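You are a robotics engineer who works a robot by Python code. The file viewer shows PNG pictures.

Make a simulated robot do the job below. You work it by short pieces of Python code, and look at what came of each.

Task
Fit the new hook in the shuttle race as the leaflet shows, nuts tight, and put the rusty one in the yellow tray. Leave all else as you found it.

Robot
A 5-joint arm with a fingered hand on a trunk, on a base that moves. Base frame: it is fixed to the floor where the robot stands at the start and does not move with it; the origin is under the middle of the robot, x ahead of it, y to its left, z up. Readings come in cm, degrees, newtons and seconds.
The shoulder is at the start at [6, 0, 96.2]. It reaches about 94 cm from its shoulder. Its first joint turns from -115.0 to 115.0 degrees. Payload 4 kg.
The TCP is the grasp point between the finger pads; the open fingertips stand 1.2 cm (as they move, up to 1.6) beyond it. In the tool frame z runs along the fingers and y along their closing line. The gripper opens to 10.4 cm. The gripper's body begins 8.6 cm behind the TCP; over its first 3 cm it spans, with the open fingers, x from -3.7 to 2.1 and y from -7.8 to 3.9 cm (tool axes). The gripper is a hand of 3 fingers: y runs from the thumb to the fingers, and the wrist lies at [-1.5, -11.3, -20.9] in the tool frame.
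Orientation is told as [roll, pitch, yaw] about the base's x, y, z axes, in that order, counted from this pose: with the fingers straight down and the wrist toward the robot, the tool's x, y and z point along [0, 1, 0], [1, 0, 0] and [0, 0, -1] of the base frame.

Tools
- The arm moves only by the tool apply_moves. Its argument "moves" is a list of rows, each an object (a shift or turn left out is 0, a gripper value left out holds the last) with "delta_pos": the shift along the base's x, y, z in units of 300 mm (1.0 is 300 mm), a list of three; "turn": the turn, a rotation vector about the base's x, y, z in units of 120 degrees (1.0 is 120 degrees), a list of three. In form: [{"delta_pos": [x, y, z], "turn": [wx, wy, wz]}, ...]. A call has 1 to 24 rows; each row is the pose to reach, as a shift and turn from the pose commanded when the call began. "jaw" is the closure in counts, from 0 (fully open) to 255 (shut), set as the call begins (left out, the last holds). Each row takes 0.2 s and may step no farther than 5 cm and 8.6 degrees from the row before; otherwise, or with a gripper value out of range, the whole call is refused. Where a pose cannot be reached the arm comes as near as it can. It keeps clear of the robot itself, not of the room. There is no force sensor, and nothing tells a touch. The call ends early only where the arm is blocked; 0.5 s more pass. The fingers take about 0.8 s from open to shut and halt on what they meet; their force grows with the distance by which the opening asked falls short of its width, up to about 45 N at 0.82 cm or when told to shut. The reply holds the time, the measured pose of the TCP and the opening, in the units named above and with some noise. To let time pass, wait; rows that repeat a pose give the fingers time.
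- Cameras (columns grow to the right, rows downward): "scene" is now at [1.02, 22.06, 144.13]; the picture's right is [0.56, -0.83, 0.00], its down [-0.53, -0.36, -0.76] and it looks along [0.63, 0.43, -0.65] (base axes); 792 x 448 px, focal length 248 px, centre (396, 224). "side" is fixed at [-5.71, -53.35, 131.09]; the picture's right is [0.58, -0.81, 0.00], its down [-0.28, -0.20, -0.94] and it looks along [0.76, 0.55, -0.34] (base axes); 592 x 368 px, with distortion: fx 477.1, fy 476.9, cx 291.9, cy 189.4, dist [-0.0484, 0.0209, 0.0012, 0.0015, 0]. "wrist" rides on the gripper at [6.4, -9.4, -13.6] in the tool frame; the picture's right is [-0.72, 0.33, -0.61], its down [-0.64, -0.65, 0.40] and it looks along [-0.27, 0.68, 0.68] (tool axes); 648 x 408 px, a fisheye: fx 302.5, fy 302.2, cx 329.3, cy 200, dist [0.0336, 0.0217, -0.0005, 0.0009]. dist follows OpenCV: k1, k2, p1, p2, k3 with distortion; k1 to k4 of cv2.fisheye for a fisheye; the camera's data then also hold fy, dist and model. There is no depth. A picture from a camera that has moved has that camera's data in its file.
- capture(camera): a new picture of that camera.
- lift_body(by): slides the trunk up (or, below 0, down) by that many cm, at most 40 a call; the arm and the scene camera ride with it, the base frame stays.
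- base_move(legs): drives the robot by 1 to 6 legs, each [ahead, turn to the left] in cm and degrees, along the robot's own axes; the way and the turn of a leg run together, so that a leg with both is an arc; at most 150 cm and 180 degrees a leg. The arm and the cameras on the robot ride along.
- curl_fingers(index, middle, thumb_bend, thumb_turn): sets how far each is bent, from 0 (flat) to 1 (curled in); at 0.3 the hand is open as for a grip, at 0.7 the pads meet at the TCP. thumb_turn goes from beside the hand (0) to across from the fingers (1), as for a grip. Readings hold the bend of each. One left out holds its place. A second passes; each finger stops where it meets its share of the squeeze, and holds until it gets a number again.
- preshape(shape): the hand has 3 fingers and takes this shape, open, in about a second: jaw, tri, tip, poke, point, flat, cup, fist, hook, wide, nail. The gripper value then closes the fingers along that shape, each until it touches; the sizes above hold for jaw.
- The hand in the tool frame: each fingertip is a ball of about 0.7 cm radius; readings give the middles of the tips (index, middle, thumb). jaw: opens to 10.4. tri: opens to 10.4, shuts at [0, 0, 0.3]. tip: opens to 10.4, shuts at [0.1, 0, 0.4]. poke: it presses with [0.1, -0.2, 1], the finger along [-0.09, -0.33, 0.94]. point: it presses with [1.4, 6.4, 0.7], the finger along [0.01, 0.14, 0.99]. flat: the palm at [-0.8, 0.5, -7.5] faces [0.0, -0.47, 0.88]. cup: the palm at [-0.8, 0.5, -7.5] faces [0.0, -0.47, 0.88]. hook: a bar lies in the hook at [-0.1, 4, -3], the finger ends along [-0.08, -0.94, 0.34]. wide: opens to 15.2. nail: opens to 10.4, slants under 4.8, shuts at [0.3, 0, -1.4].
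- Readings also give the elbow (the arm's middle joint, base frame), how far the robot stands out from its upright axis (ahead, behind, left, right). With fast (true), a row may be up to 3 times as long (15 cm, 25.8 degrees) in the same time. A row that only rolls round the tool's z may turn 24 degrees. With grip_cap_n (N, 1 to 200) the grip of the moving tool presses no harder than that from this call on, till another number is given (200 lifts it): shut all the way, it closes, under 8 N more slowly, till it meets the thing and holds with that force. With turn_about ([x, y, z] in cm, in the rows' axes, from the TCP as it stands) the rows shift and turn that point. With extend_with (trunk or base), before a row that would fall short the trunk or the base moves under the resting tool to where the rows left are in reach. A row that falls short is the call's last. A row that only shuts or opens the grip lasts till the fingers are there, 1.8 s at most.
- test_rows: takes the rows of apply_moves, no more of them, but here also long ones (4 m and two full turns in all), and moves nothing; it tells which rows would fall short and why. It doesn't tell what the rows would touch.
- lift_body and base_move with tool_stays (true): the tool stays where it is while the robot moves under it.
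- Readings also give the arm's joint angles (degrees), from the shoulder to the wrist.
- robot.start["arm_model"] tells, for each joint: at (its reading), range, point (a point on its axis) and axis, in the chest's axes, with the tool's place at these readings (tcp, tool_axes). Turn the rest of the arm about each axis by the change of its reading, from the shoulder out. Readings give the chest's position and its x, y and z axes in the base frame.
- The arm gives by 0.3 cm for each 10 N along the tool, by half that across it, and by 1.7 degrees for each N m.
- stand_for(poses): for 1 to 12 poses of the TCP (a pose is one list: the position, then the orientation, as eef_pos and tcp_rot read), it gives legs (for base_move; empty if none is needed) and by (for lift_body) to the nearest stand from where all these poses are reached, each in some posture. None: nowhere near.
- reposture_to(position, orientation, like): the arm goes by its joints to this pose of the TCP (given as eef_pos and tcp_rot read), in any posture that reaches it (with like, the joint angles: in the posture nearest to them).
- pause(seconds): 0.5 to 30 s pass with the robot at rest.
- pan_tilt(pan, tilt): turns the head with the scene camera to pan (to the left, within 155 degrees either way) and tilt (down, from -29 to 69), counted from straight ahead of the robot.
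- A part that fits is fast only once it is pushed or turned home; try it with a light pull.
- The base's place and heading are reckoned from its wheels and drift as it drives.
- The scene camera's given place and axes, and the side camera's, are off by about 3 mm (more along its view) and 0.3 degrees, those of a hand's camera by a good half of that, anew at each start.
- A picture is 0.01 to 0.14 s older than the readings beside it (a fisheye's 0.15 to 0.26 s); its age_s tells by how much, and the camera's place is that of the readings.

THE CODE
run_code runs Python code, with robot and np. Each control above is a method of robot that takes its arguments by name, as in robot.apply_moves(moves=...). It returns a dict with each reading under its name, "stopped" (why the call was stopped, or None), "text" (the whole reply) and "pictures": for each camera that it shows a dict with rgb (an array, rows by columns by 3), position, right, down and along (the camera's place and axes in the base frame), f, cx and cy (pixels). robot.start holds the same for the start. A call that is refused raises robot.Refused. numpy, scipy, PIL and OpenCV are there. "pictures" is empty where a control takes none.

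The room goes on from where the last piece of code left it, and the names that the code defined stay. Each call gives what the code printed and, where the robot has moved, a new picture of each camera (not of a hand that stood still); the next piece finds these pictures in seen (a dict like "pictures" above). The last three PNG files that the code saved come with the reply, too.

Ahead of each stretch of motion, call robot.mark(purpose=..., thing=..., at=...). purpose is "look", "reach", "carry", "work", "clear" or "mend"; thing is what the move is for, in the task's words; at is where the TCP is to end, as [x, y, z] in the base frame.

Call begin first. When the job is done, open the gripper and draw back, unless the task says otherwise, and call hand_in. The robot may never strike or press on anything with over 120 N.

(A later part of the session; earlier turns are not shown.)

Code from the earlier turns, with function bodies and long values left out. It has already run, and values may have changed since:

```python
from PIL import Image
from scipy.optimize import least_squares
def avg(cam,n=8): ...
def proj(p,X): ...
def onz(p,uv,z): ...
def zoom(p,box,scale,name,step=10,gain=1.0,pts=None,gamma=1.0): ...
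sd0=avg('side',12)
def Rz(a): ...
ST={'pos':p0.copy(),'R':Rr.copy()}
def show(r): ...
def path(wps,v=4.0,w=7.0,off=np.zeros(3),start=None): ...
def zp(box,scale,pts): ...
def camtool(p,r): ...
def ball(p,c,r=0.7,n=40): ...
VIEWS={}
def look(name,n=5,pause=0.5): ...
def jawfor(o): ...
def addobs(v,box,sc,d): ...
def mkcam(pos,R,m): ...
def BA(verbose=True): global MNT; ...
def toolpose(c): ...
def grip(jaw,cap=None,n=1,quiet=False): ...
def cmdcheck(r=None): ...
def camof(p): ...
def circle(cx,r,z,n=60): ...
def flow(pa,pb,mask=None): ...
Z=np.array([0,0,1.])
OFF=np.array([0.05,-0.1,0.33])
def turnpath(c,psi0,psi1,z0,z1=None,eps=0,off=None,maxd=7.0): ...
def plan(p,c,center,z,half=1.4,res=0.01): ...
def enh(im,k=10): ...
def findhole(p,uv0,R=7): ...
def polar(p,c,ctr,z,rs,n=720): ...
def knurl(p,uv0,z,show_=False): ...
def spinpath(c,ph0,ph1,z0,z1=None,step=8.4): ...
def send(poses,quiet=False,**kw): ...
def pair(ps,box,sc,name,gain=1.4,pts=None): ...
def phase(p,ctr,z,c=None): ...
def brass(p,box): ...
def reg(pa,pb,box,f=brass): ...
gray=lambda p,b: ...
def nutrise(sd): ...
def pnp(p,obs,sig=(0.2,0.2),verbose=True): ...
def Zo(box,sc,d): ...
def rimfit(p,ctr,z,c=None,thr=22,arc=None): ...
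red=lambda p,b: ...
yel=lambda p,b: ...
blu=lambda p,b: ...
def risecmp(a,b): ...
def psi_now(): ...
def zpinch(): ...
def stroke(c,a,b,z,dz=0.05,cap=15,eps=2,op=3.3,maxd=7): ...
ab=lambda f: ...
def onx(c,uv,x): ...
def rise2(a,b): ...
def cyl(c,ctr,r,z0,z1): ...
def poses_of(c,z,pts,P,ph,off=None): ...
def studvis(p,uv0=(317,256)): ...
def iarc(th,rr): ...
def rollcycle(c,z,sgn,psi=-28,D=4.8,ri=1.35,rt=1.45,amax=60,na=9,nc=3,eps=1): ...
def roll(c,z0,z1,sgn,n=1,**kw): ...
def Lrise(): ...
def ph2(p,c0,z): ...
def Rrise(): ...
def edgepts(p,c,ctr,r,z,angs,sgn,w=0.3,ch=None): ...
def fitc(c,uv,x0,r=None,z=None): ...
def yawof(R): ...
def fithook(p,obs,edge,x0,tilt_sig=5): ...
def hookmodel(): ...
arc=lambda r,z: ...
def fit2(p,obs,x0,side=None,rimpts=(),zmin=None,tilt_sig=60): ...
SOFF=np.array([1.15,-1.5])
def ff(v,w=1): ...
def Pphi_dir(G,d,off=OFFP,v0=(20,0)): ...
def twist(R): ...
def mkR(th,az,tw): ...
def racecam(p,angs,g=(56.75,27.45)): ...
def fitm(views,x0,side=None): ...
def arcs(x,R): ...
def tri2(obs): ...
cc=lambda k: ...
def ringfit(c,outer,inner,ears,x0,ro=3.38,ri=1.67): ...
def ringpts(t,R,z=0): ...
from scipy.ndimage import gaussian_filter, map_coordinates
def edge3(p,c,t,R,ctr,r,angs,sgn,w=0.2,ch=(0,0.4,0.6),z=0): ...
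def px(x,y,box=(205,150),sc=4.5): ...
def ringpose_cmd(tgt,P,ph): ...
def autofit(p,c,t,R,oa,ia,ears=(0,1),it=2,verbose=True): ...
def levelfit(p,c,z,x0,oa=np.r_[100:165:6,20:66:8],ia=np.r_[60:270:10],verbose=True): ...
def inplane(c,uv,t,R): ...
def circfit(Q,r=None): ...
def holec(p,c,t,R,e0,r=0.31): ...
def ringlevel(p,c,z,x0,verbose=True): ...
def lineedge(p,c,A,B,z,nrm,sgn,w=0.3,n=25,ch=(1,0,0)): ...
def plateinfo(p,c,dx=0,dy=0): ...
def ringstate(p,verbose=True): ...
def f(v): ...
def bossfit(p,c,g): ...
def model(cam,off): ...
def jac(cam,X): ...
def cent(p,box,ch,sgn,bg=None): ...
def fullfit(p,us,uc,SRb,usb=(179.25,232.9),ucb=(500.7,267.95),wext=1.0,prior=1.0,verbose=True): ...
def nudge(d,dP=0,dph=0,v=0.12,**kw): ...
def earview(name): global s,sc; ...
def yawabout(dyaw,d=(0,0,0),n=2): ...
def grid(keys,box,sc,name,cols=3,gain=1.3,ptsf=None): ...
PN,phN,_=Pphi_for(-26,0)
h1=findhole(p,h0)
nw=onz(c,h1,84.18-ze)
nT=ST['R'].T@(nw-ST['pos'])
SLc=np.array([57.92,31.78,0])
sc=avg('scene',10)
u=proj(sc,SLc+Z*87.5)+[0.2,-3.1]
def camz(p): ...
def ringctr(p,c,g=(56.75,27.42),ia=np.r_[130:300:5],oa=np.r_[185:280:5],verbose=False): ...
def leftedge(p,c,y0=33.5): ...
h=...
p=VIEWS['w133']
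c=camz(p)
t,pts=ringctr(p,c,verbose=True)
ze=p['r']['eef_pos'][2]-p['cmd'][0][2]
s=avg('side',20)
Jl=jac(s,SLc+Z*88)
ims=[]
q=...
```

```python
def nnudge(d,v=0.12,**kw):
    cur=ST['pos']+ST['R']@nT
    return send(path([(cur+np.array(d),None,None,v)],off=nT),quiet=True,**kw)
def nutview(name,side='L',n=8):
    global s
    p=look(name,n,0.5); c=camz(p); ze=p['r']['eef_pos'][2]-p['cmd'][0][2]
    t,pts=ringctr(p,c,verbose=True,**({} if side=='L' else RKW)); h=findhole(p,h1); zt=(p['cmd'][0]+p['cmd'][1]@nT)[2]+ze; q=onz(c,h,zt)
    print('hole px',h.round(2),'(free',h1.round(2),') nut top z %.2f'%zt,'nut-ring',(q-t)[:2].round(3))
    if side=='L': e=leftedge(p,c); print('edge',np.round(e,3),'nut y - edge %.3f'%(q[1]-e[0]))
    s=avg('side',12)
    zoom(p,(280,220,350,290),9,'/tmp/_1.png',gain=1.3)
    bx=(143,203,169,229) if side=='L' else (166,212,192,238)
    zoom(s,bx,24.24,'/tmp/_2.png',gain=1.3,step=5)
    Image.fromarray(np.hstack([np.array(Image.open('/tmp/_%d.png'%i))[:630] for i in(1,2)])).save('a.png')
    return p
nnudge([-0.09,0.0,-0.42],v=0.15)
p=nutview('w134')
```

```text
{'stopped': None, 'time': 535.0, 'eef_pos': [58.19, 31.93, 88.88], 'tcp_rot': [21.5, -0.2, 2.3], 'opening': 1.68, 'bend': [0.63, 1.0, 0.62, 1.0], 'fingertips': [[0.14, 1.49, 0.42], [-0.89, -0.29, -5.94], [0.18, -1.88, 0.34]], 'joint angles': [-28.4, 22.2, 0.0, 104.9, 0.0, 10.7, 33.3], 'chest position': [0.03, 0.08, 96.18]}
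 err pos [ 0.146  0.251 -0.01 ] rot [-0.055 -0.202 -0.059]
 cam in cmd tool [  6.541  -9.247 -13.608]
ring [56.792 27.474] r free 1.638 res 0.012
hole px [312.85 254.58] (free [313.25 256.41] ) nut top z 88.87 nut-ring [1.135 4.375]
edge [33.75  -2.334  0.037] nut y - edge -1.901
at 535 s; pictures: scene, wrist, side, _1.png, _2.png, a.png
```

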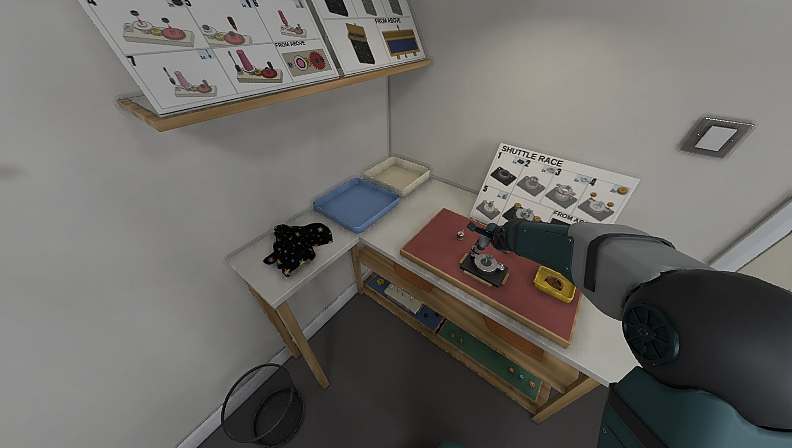

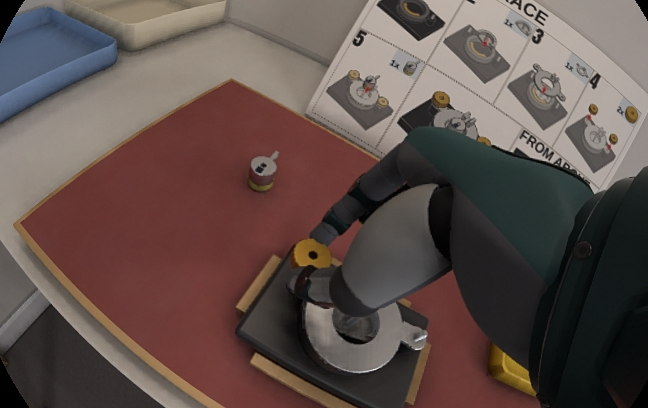

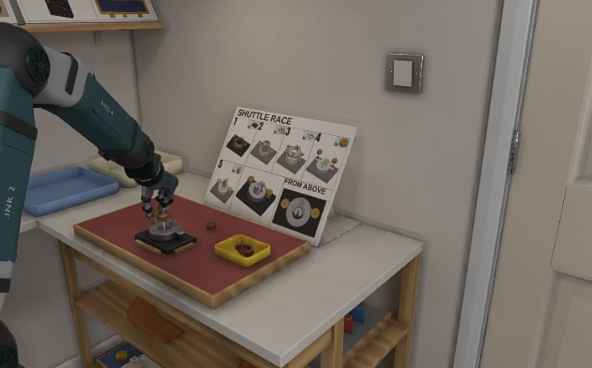

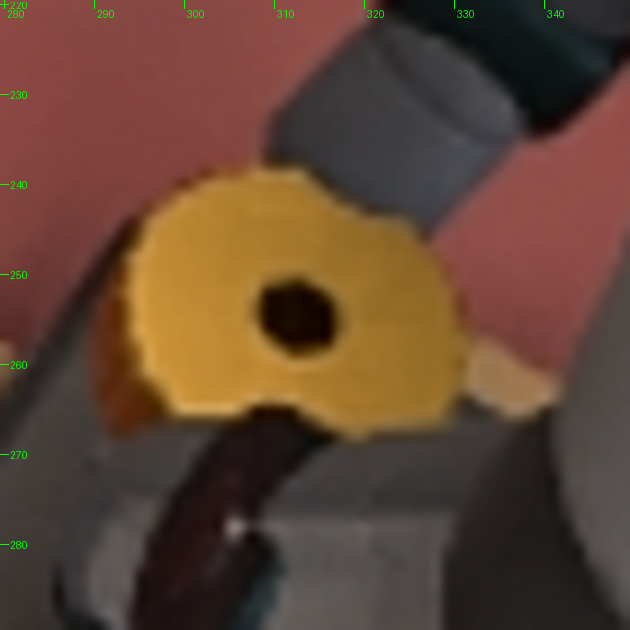

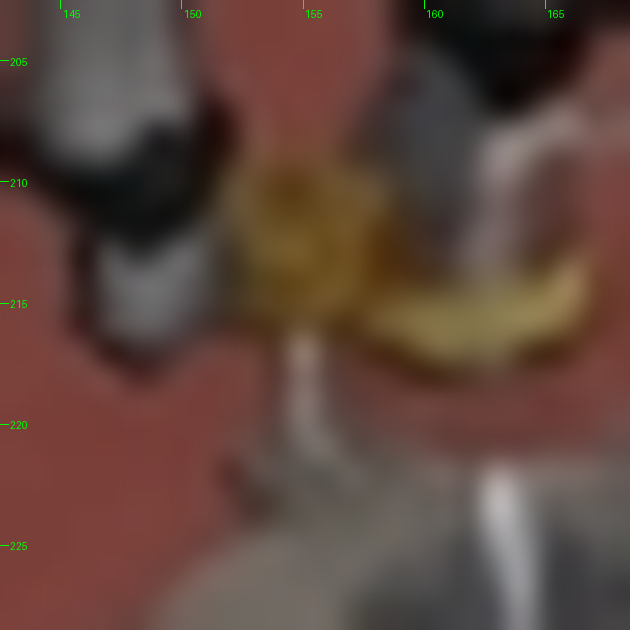

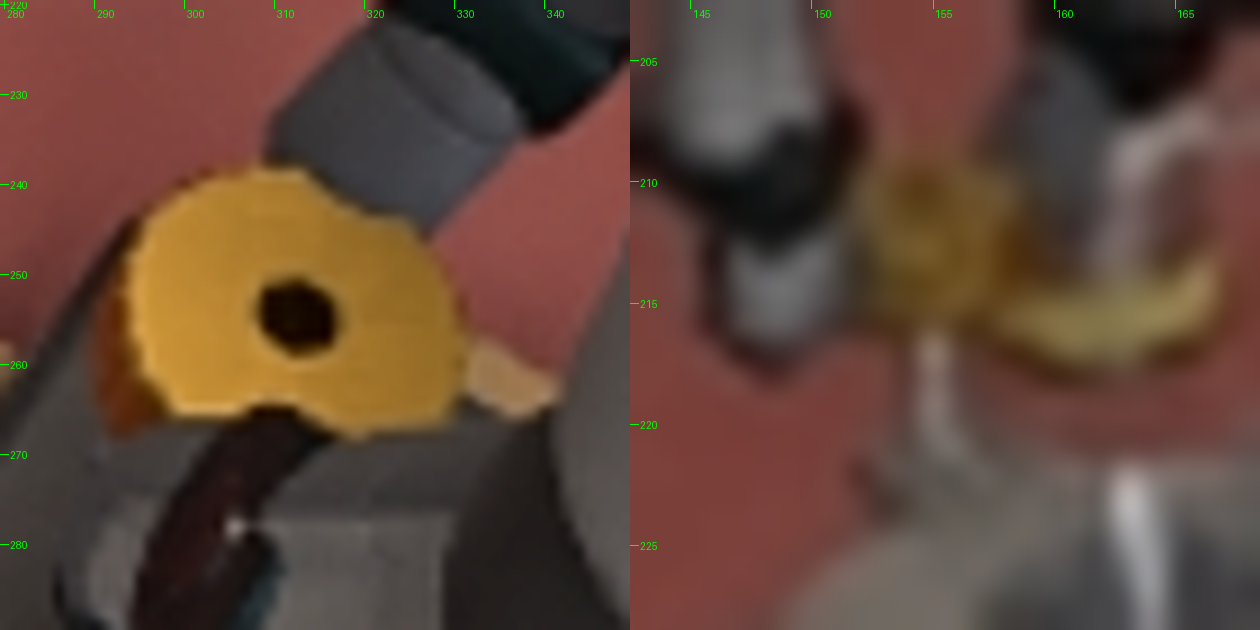

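```python
nnudge([0.0,-0.02,-0.4],v=0.1)
p=nutview('w135')
```

```text
{'stopped': None, 'time': 536.8, 'eef_pos': [58.27, 31.82, 88.42], 'tcp_rot': [21.7, -0.1, 2.4], 'opening': 1.68, 'bend': [0.63, 1.0, 0.62, 1.0], 'fingertips': [[0.14, 1.49, 0.42], [-0.89, -0.29, -5.94], [0.18, -1.88, 0.34]], 'joint angles': [-28.4, 22.7, 0.0, 105.1, 0.0, 10.1, 33.3], 'chest position': [0.03, 0.08, 96.18]}
 err pos [ 0.226  0.161 -0.07 ] rot [ 0.141 -0.094  0.058]
 cam in cmd tool [  6.559  -9.165 -13.505]
ring [56.765 27.397] r free 1.634 res 0.013
hole px [312.87 254.64] (free [313.25 256.41] ) nut top z 88.41 nut-ring [1.159 4.429]
edge [33.67  -2.311  0.037] nut y - edge -1.843
at 537 s; pictures: scene, wrist, side, _1.png, _2.png, a.png
```

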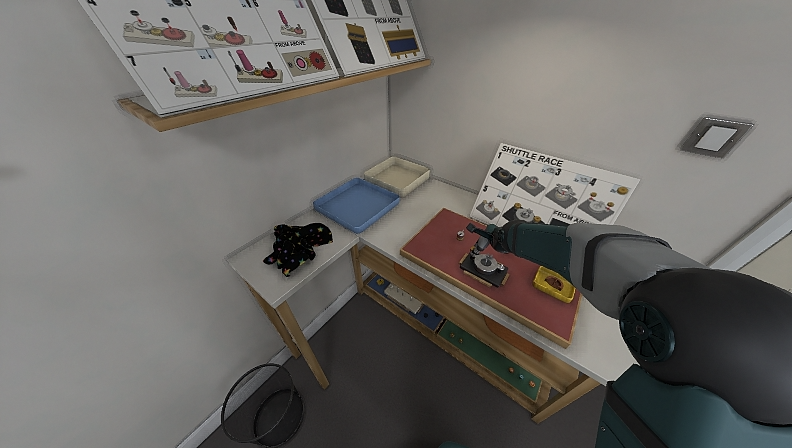

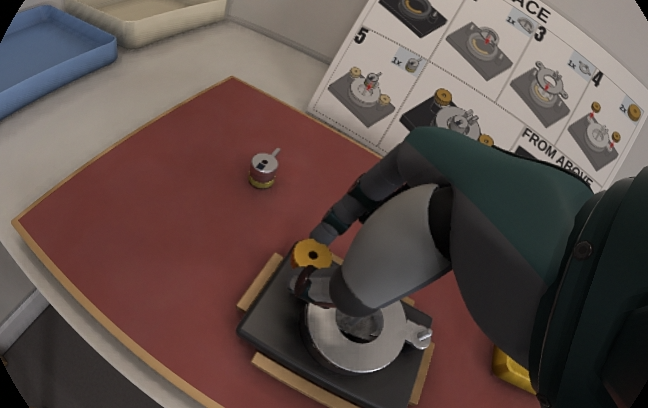

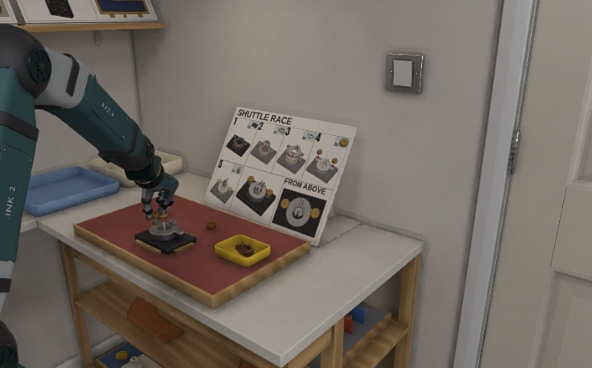

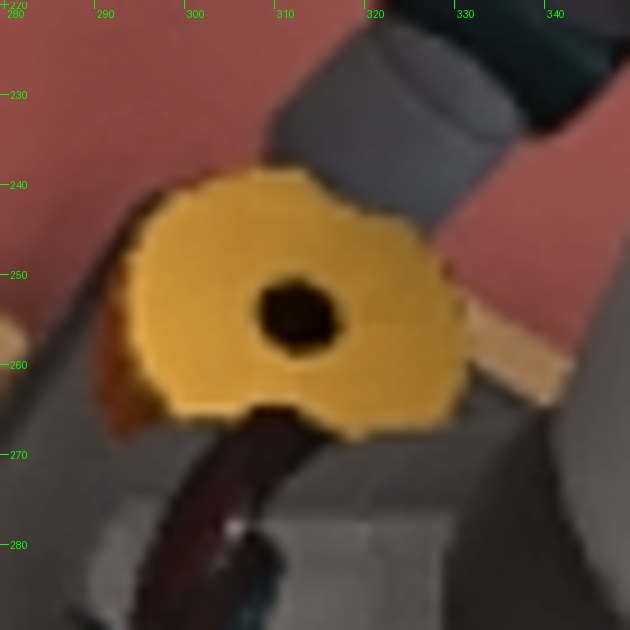

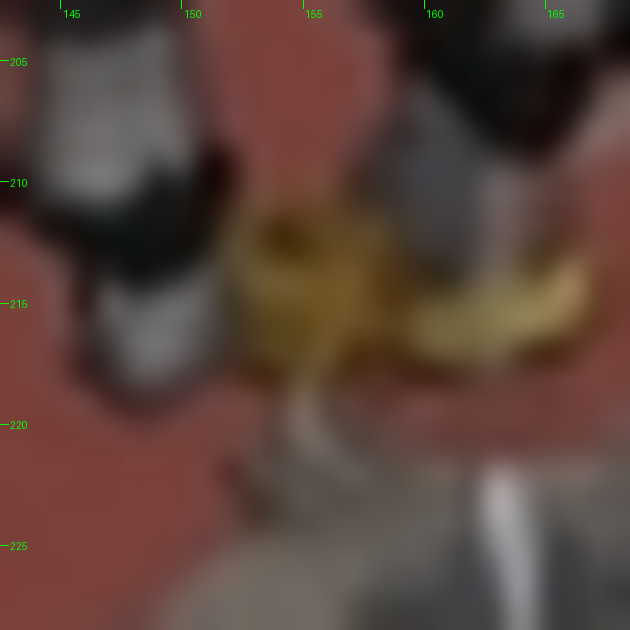

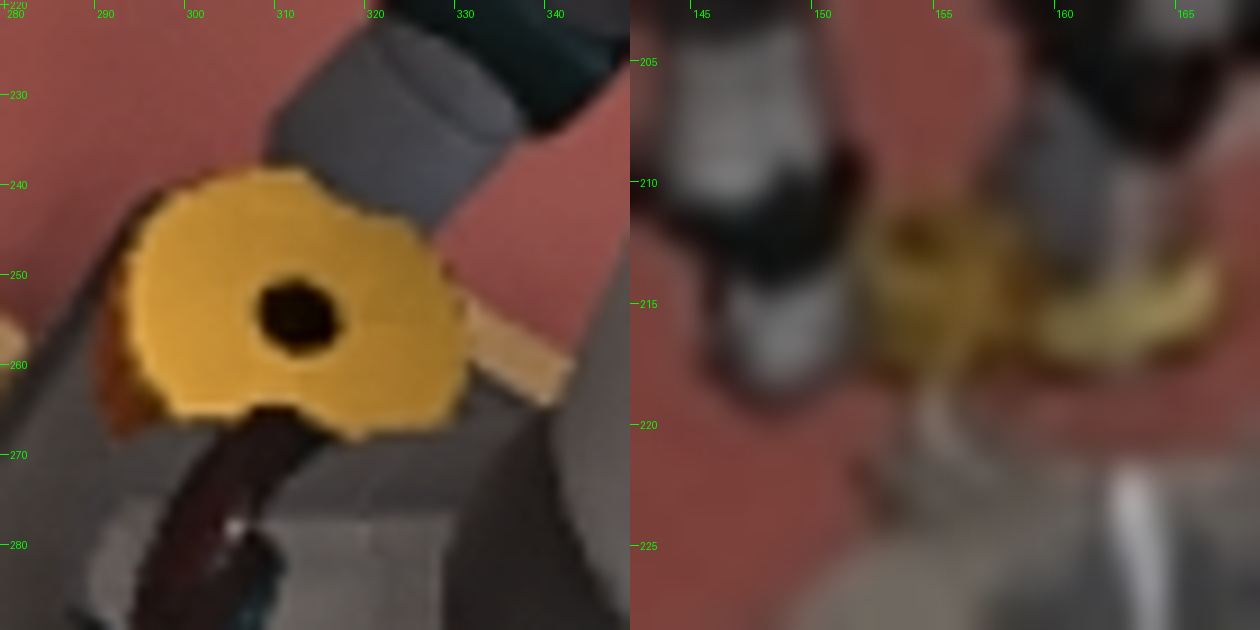

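```python
nnudge([0.0,-0.04,-0.52],v=0.13)
p=nutview('w136')
cL=(ST['pos']+ST['R']@OFF)*[1,1,0]; zp=zpinch(); print(cL,zp)
```

```text
{'stopped': None, 'time': 538.5, 'eef_pos': [58.27, 31.72, 87.84], 'tcp_rot': [21.7, -0.1, 2.3], 'opening': 1.68, 'bend': [0.63, 1.0, 0.62, 1.0], 'fingertips': [[0.14, 1.49, 0.42], [-0.89, -0.29, -5.94], [0.18, -1.88, 0.34]], 'joint angles': [-28.3, 23.1, 0.0, 105.4, 0.0, 9.3, 33.2], 'chest position': [0.02, 0.08, 96.18]}
 err pos [ 0.226  0.101 -0.13 ] rot [ 0.141 -0.094 -0.009]
 cam in cmd tool [  6.396  -9.159 -13.354]
ring [56.705 27.484] r free 1.604 res 0.018
hole px [311.91 254.76] (free [313.25 256.41] ) nut top z 87.83 nut-ring [1.181 4.348]
edge [33.733 -2.339  0.03 ] nut y - edge -1.902
[57.937 31.783  0.   ] 87.68147259808636
at 539 s; pictures: scene, wrist, side, _1.png, _2.png, a.png
```

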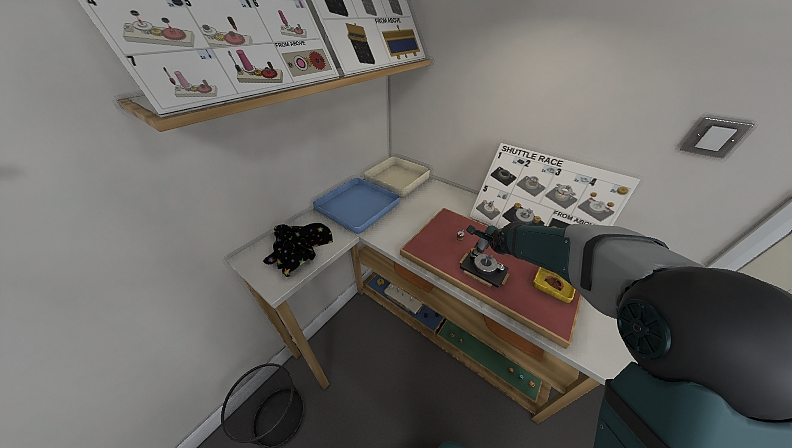

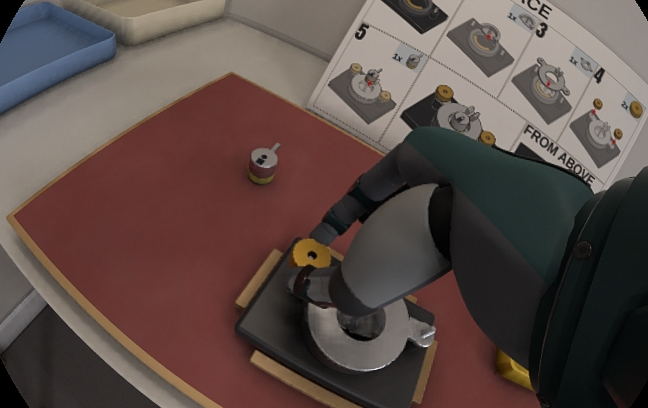

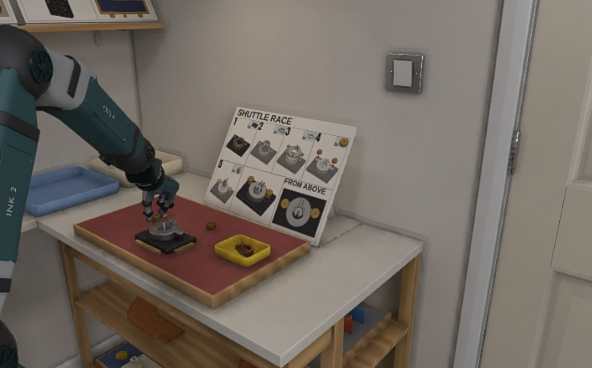

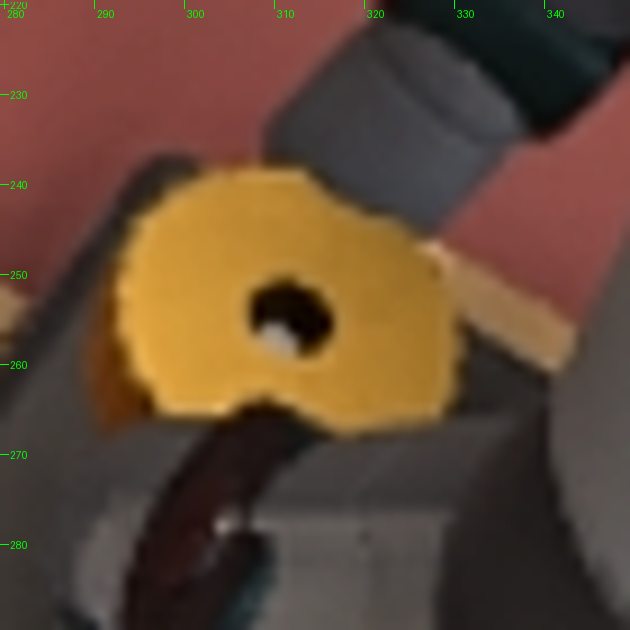

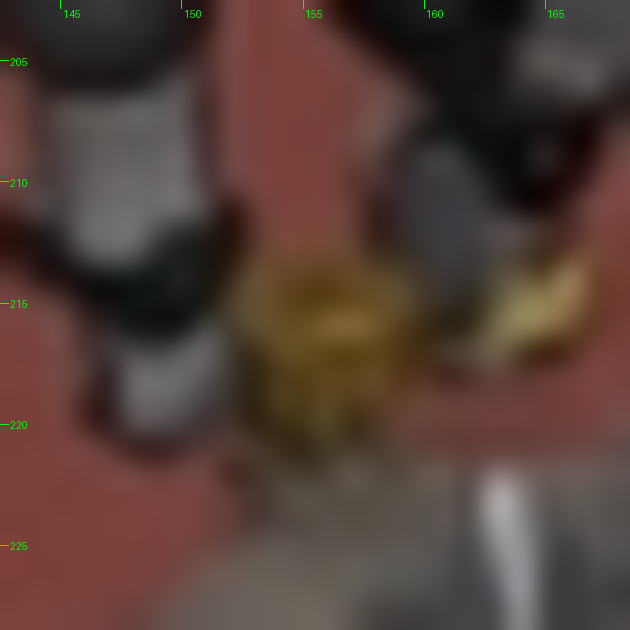

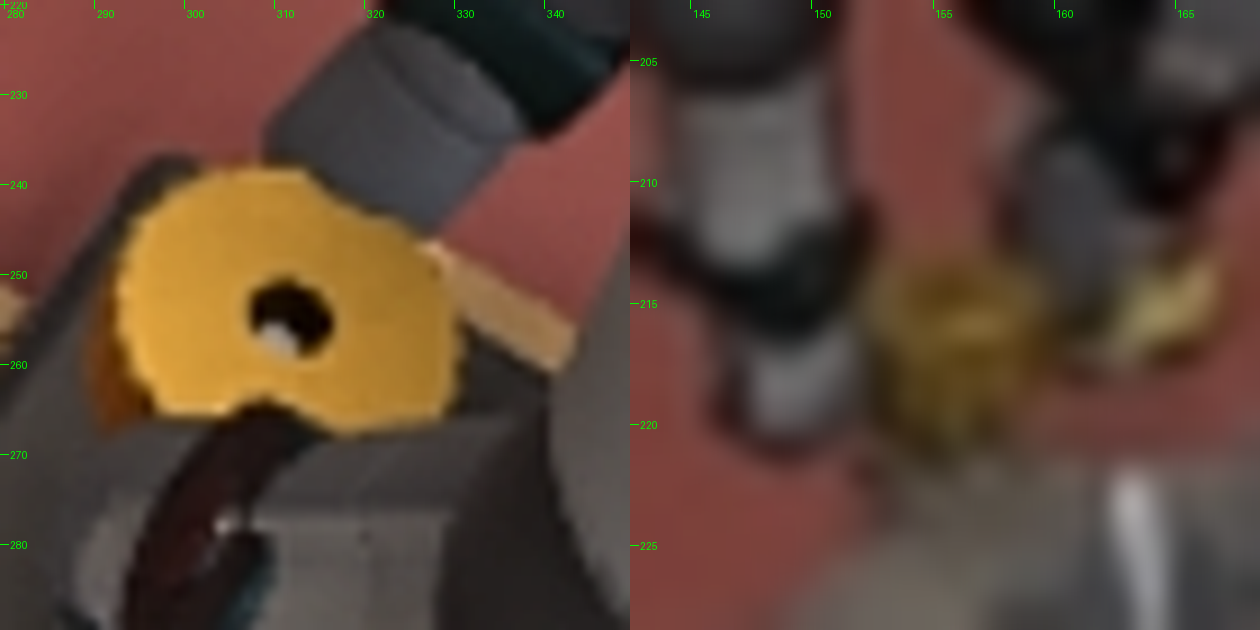

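```python
cL=np.array([57.92,31.83,0])
robot.mark(purpose='work',thing='left nut',at=[58.0,31.7,87.6])
r=send(turnpath(cL,-26,-38,zp,zp-0.03,eps=0,maxd=4),quiet=True)
cur=(ST['pos'].copy(),ST['R'].copy())
r=send([cur,cur]+turnpath(cL,-38,-28,zp-0.03,87.38,eps=1,maxd=5),jaw=jawfor(3.15),grip_cap_n=30,quiet=True)
p=look('w137',8,0.5); c=camz(p)
h=findhole(p,(313,253)); print(h,onz(c,h,87.88),onz(camof(p),h,87.88)); sd=Lrise()
grid(['w48','w137'],(280,220,350,290),9,'a.png',cols=2)
for k in('w44','w47','w48'): q=VIEWS[k]; print(k,findhole(q,(313,253)),q['cmd'][0]+q['cmd'][1]@OFF)
```

```text
{'stopped': None, 'time': 542.8, 'eef_pos': [58.07, 31.85, 87.55], 'tcp_rot': [23.2, 1.0, 0.1], 'opening': 3.46, 'bend': [0.57, 0.93, 0.57, 1.0], 'fingertips': [[0.03, 2.24, 0.35], [-0.84, -0.31, -4.72], [0.01, -2.5, 0.27]], 'joint angles': [-28.2, 23.3, 0.0, 105.8, 0.0, 9.1, 36.1], 'chest position': [0.02, 0.07, 96.18]}
 err pos [ 0.044  0.195 -0.112] rot [ 0.117  0.    -0.158]
 cam in cmd tool [  6.461  -9.195 -13.464]
[313.644 251.578] [57.914 31.865 87.88 ] [57.984 31.864 87.88 ]
L [ 0.251 -1.355] R [-3.192  0.832] rise cm 0.549
w44 [313.383 254.206] [57.88 31.84 87.3 ]
w47 [317.548 251.889] [57.88 31.84 87.38]
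w48 [314.296 251.639] [57.93 31.82 87.42]
at 543 s; pictures: scene, wrist, side, _t.png, a.png
```

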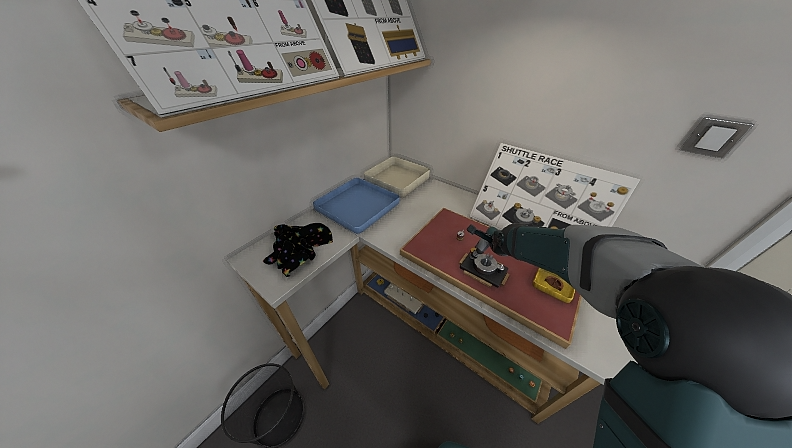

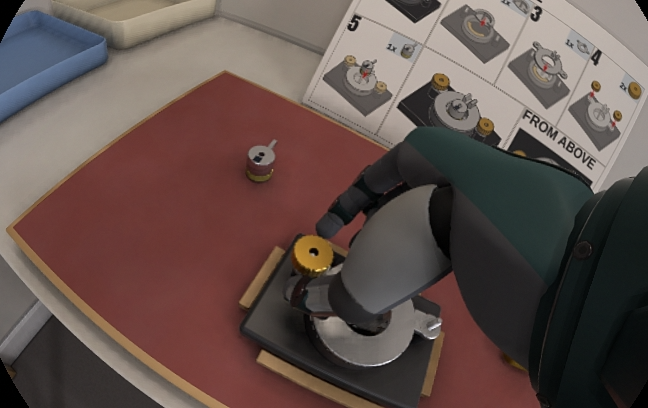

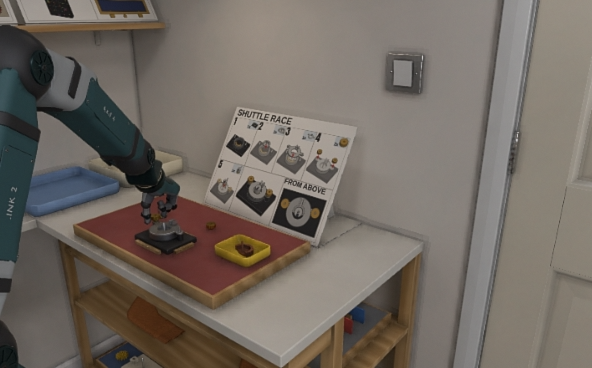

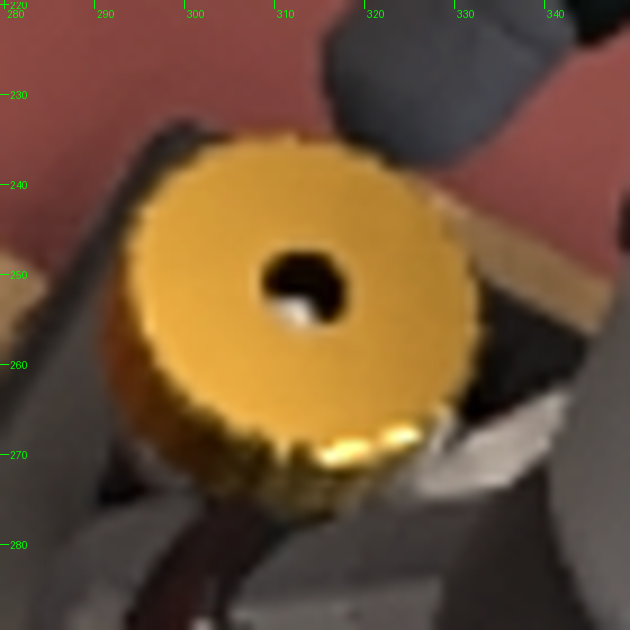

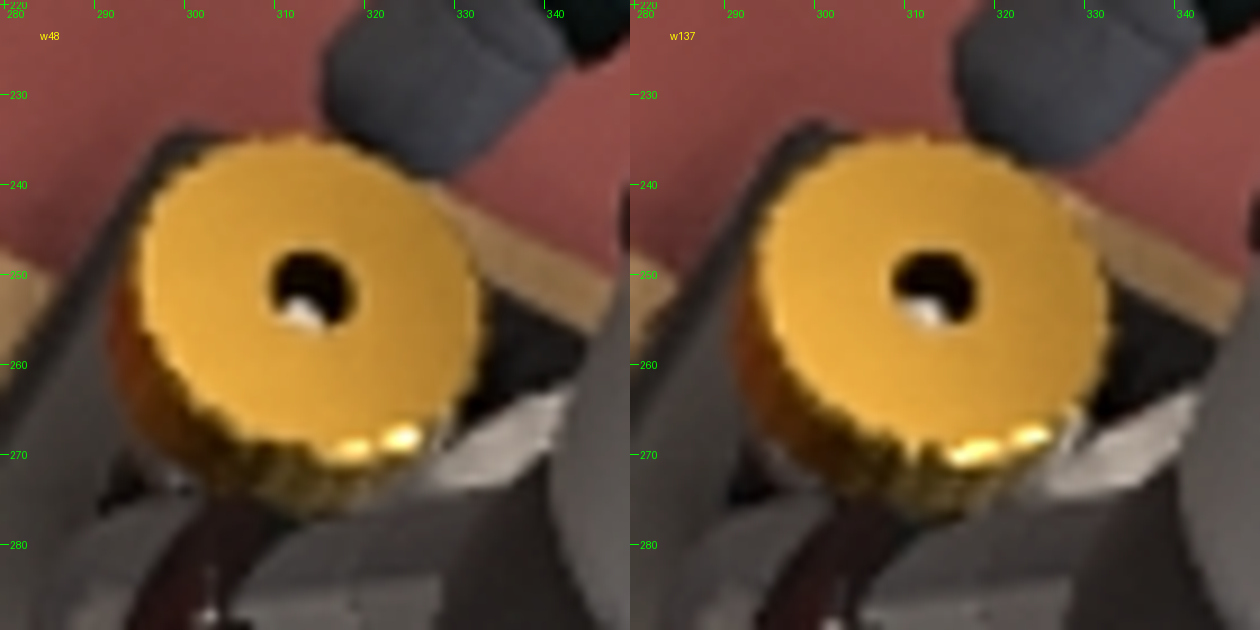

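```python
def Lrise(n=12):
    sd=avg('side',n); k=reg(sd0,sd,(135,230,196,256),gray)
    A=brass(sd0,(152,213,158,224)); best=None; V,U=np.mgrid[:11,:6]; B=brass(sd,(140,200,170,232))
    for dv in (0,-1,-2):
        q=least_squares(lambda x:(x[2]*map_coordinates(B,[V+13+x[1],U+12+x[0]],order=3)+x[3]-A).ravel(),[k[0],dv,1,0],loss='soft_l1',f_scale=0.05)
        if best is None or q.cost<best.cost: best=q
    print('L',best.x[:2],'plate',k,'rise cm',round(-(best.x[1]-k[1])/3.98,3)); return sd
def studgap(p,h0=(313,253)):
    "offset of the stud's bright tip from the hole's centre, in px"
    a=p['rgb'].astype(float); h=findhole(p,h0); U,V=np.meshgrid(np.arange(a.shape[1]),np.arange(a.shape[0])); m=np.hypot(U-h[0],V-h[1])<5.5
    w=np.clip(a[...,2]-90,0,None)*m; return h.round(2),round(w.sum()),np.round([(w*U).sum()/max(w.sum(),1)-h[0],(w*V).sum()/max(w.sum(),1)-h[1]],2)
for k in('w17','w26','w36','w44','w47','w48','w137'): print(k,studgap(VIEWS[k]))
sd=Lrise()
KW=dict(psi=-28,D=4.8,ri=1.35,rt=1.45)
cL=np.array([57.91,31.84,0])
r=roll(cL,87.38,87.33,-1,2,**KW)
p=look('w138',8,0.5); print(studgap(p)); sd=Lrise()
grid(['w137','w138'],(280,220,350,290),9,'a.png',cols=2)
```

```text
w17 (array([312.58, 253.79]), 1118, array([-0.17,  1.04]))
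w26 (array([313.17, 254.67]), 956, array([-0.47,  1.17]))
w36 (array([314.13, 254.35]), 0, array([-314.13, -254.35]))
w44 (array([313.38, 254.21]), 357, array([-1.17,  1.82]))
w47 (array([317.55, 251.89]), 138, array([-1.39,  2.58]))
w48 (array([314.3 , 251.64]), 166, array([-1.35,  2.9 ]))
w137 (array([313.64, 251.58]), 169, array([-1.21,  2.74]))
L [-0.097 -1.289] plate [0.058 0.074] rise cm 0.342
{'stopped': None, 'time': 554.9, 'eef_pos': [58.13, 31.74, 87.52], 'tcp_rot': [23.2, 0.9, 0.3], 'opening': 3.22, 'bend': [0.58, 0.93, 0.57, 1.0], 'fingertips': [[0.03, 2.24, 0.35], [-0.84, -0.31, -4.72], [0.0, -2.43, 0.38]], 'joint angles': [-28.3, 23.4, 0.0, 105.9, 0.0, 8.8, 36.0], 'chest position': [0.02, 0.07, 96.18]}
 err pos [ 0.114  0.075 -0.092] rot [ 0.117 -0.099  0.029]
 cam in cmd tool [  6.523  -9.204 -13.427]
(array([314.63, 251.19]), 314, array([-1.42,  2.23]))
L [ 0.073 -1.014] plate [-0.027  0.055] rise cm 0.269
at 555 s; pictures: scene, wrist, side, _t.png, a.png
```

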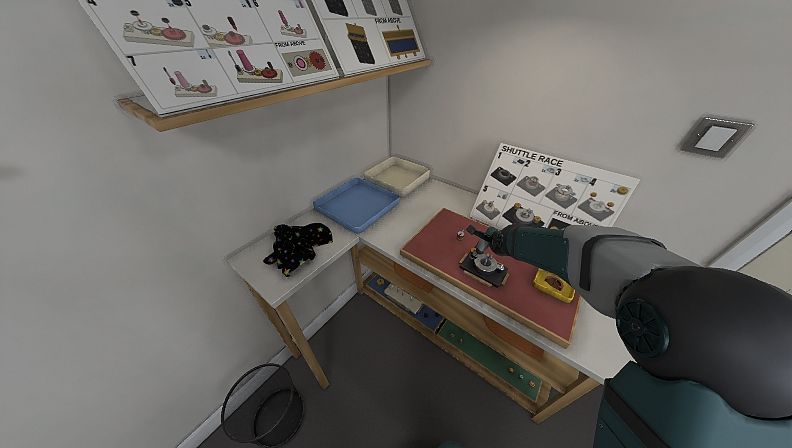

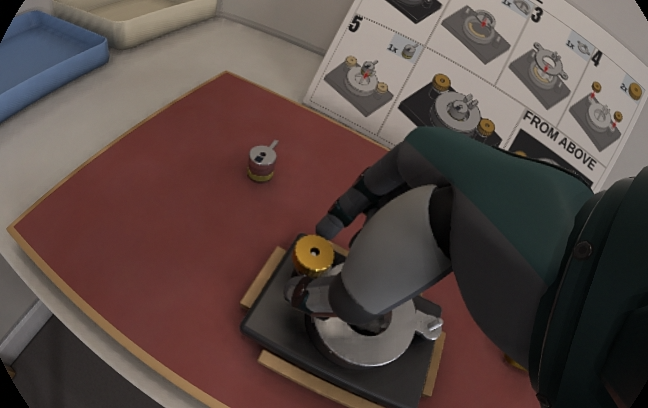

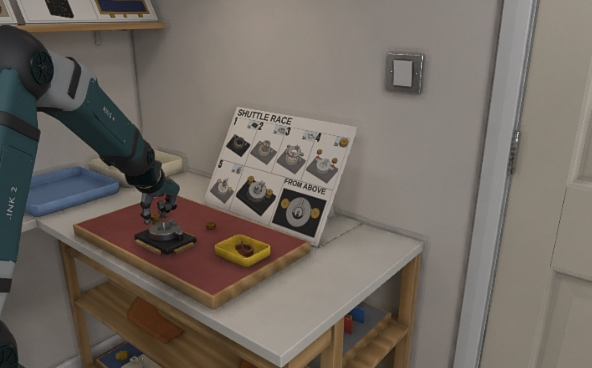

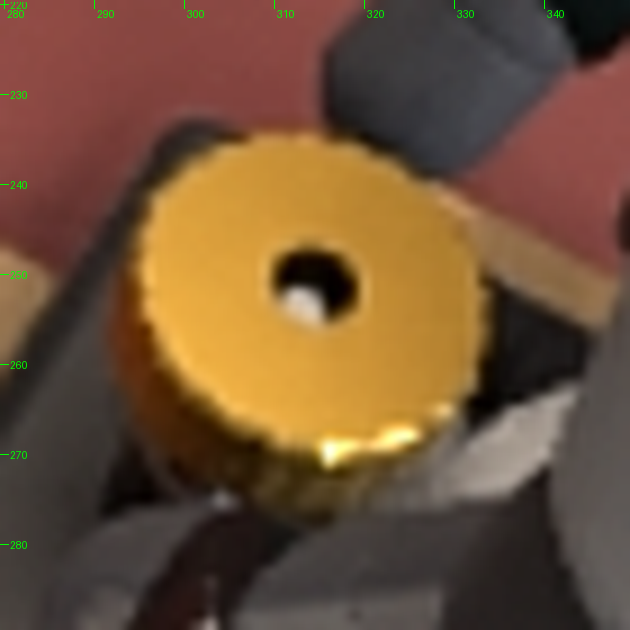

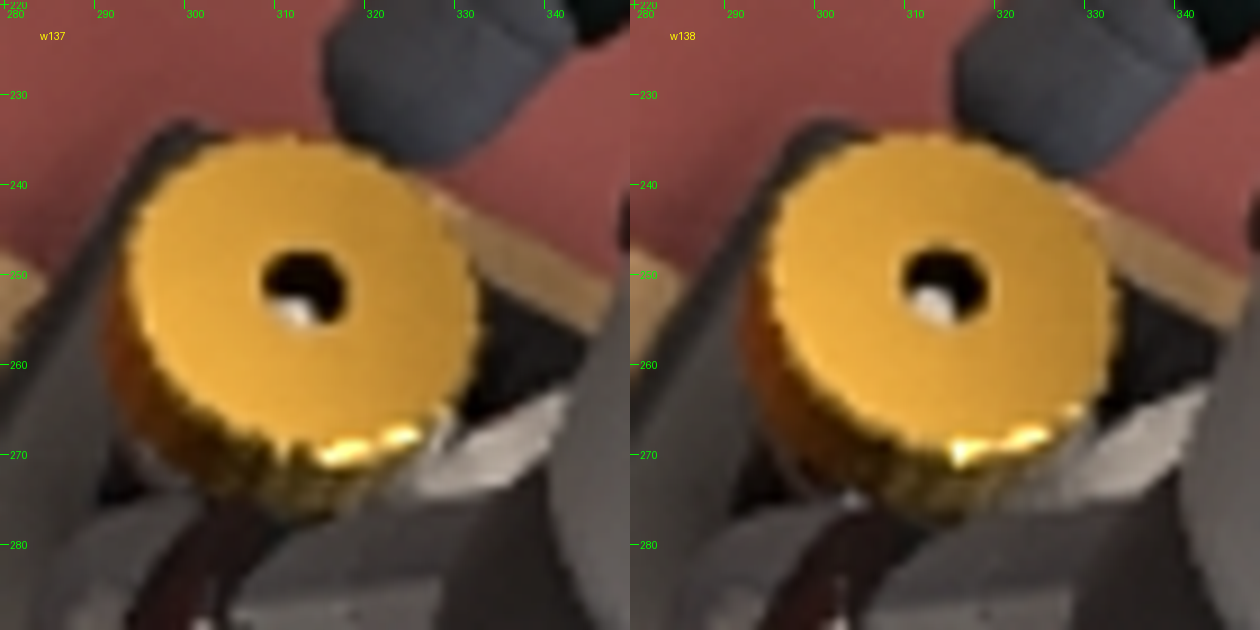

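```python
r=roll(cL,87.33,87.25,-1,4,**KW)
p=look('w139',8,0.5); print(studgap(p)); sd=Lrise()
grid(['w138','w139'],(280,220,350,290),9,'a.png',cols=2)
```

```text
{'stopped': None, 'time': 577.6, 'eef_pos': [58.17, 31.77, 87.46], 'tcp_rot': [23.1, 0.8, 0.4], 'opening': 3.32, 'bend': [0.57, 0.93, 0.57, 1.0], 'fingertips': [[-0.03, 2.3, 0.44], [-0.85, -0.44, -4.71], [0.0, -2.4, 0.32]], 'joint angles': [-28.3, 23.4, 0.0, 105.9, 0.0, 8.8, 35.9], 'chest position': [0.02, 0.07, 96.18]}
 err pos [ 0.154  0.105 -0.072] rot [ 0.018 -0.2    0.131]
 cam in cmd tool [  6.555  -9.225 -13.5  ]
(array([314.24, 252.72]), 582, array([-1.01,  1.97]))
L [-0.173 -0.734] plate [-0.096  0.097] rise cm 0.209
at 578 s; pictures: scene, wrist, side, _t.png, a.png
```

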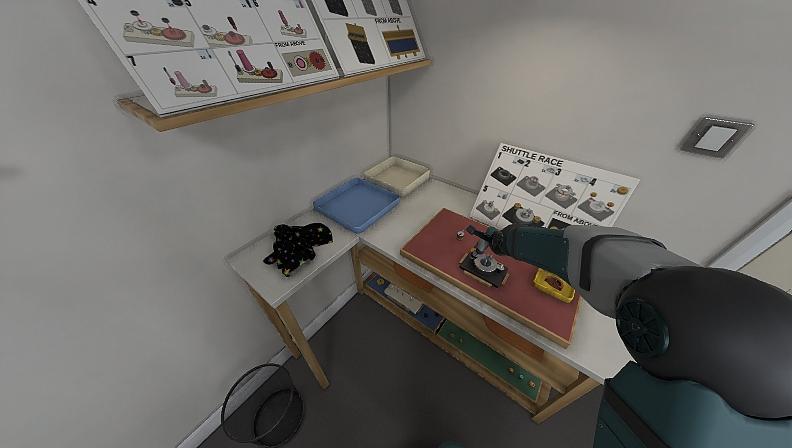

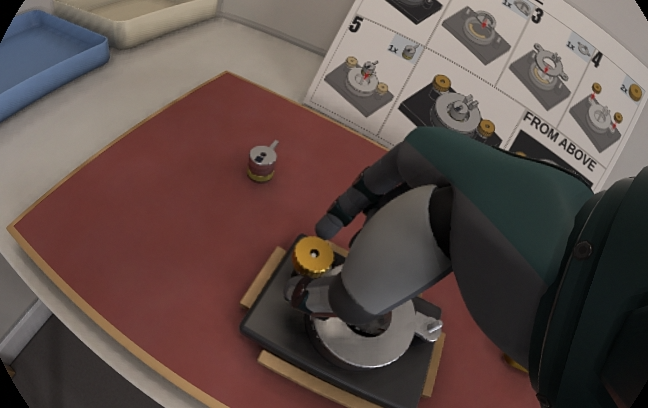

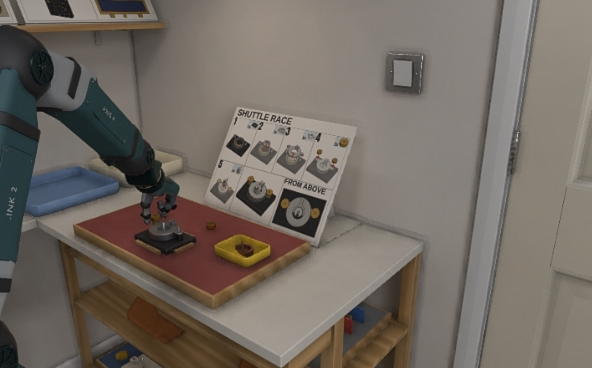

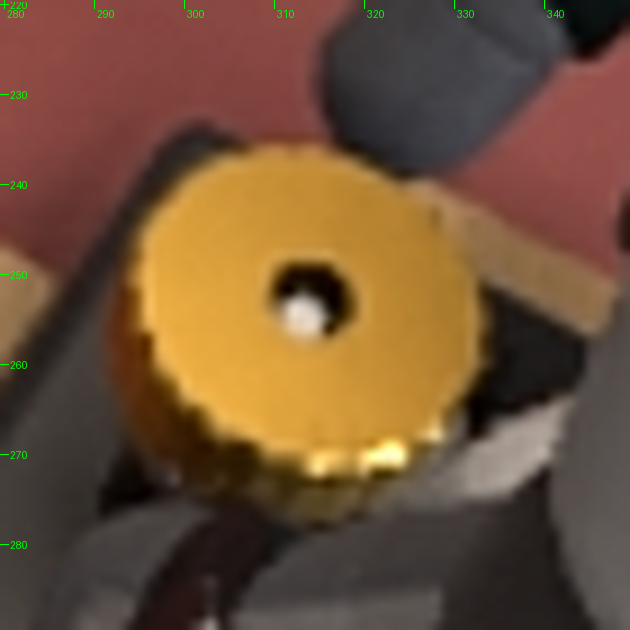

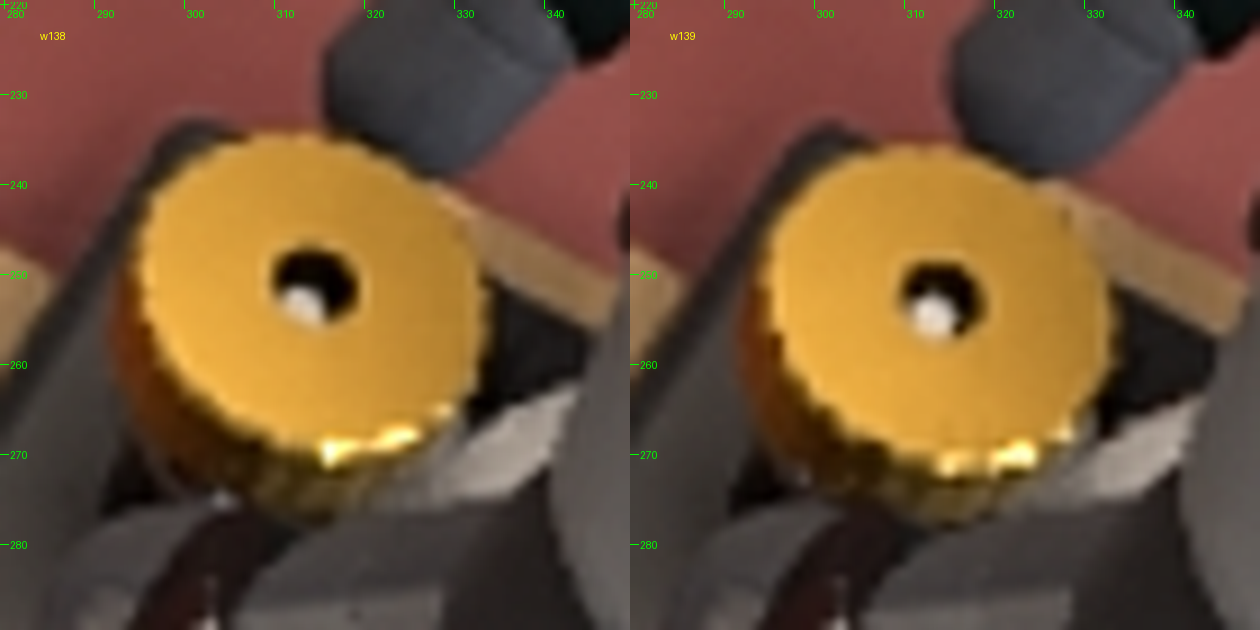

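```python
KW2=dict(psi=-28,D=4.8,ri=1.27,rt=1.37)
r=roll(cL,87.24,87.2,-1,4,**KW2)
p=look('w140',8,0.5); print(studgap(p)); sd=Lrise(20)
grid(['w17','w140'],(280,220,350,290),9,'a.png',cols=2)
```

```text
{'stopped': None, 'time': 600.3, 'eef_pos': [58.08, 31.7, 87.37], 'tcp_rot': [22.9, 1.2, 0.3], 'opening': 2.88, 'bend': [0.57, 0.93, 0.59, 1.0], 'fingertips': [[-0.03, 2.3, 0.44], [-0.85, -0.44, -4.71], [-0.05, -2.42, 0.25]], 'joint angles': [-28.3, 23.4, 0.0, 105.7, 0.0, 9.2, 35.9], 'chest position': [0.02, 0.07, 96.18]}
 err pos [ 0.064  0.035 -0.112] rot [-0.184  0.199  0.035]
 cam in cmd tool [  6.486  -9.254 -13.442]
(array([313.19, 252.14]), 668, array([-0.65,  0.92]))
L [ 0.236 -0.172] plate [-0.034  0.081] rise cm 0.064
at 600 s; pictures: scene, wrist, side, _t.png, a.png
```

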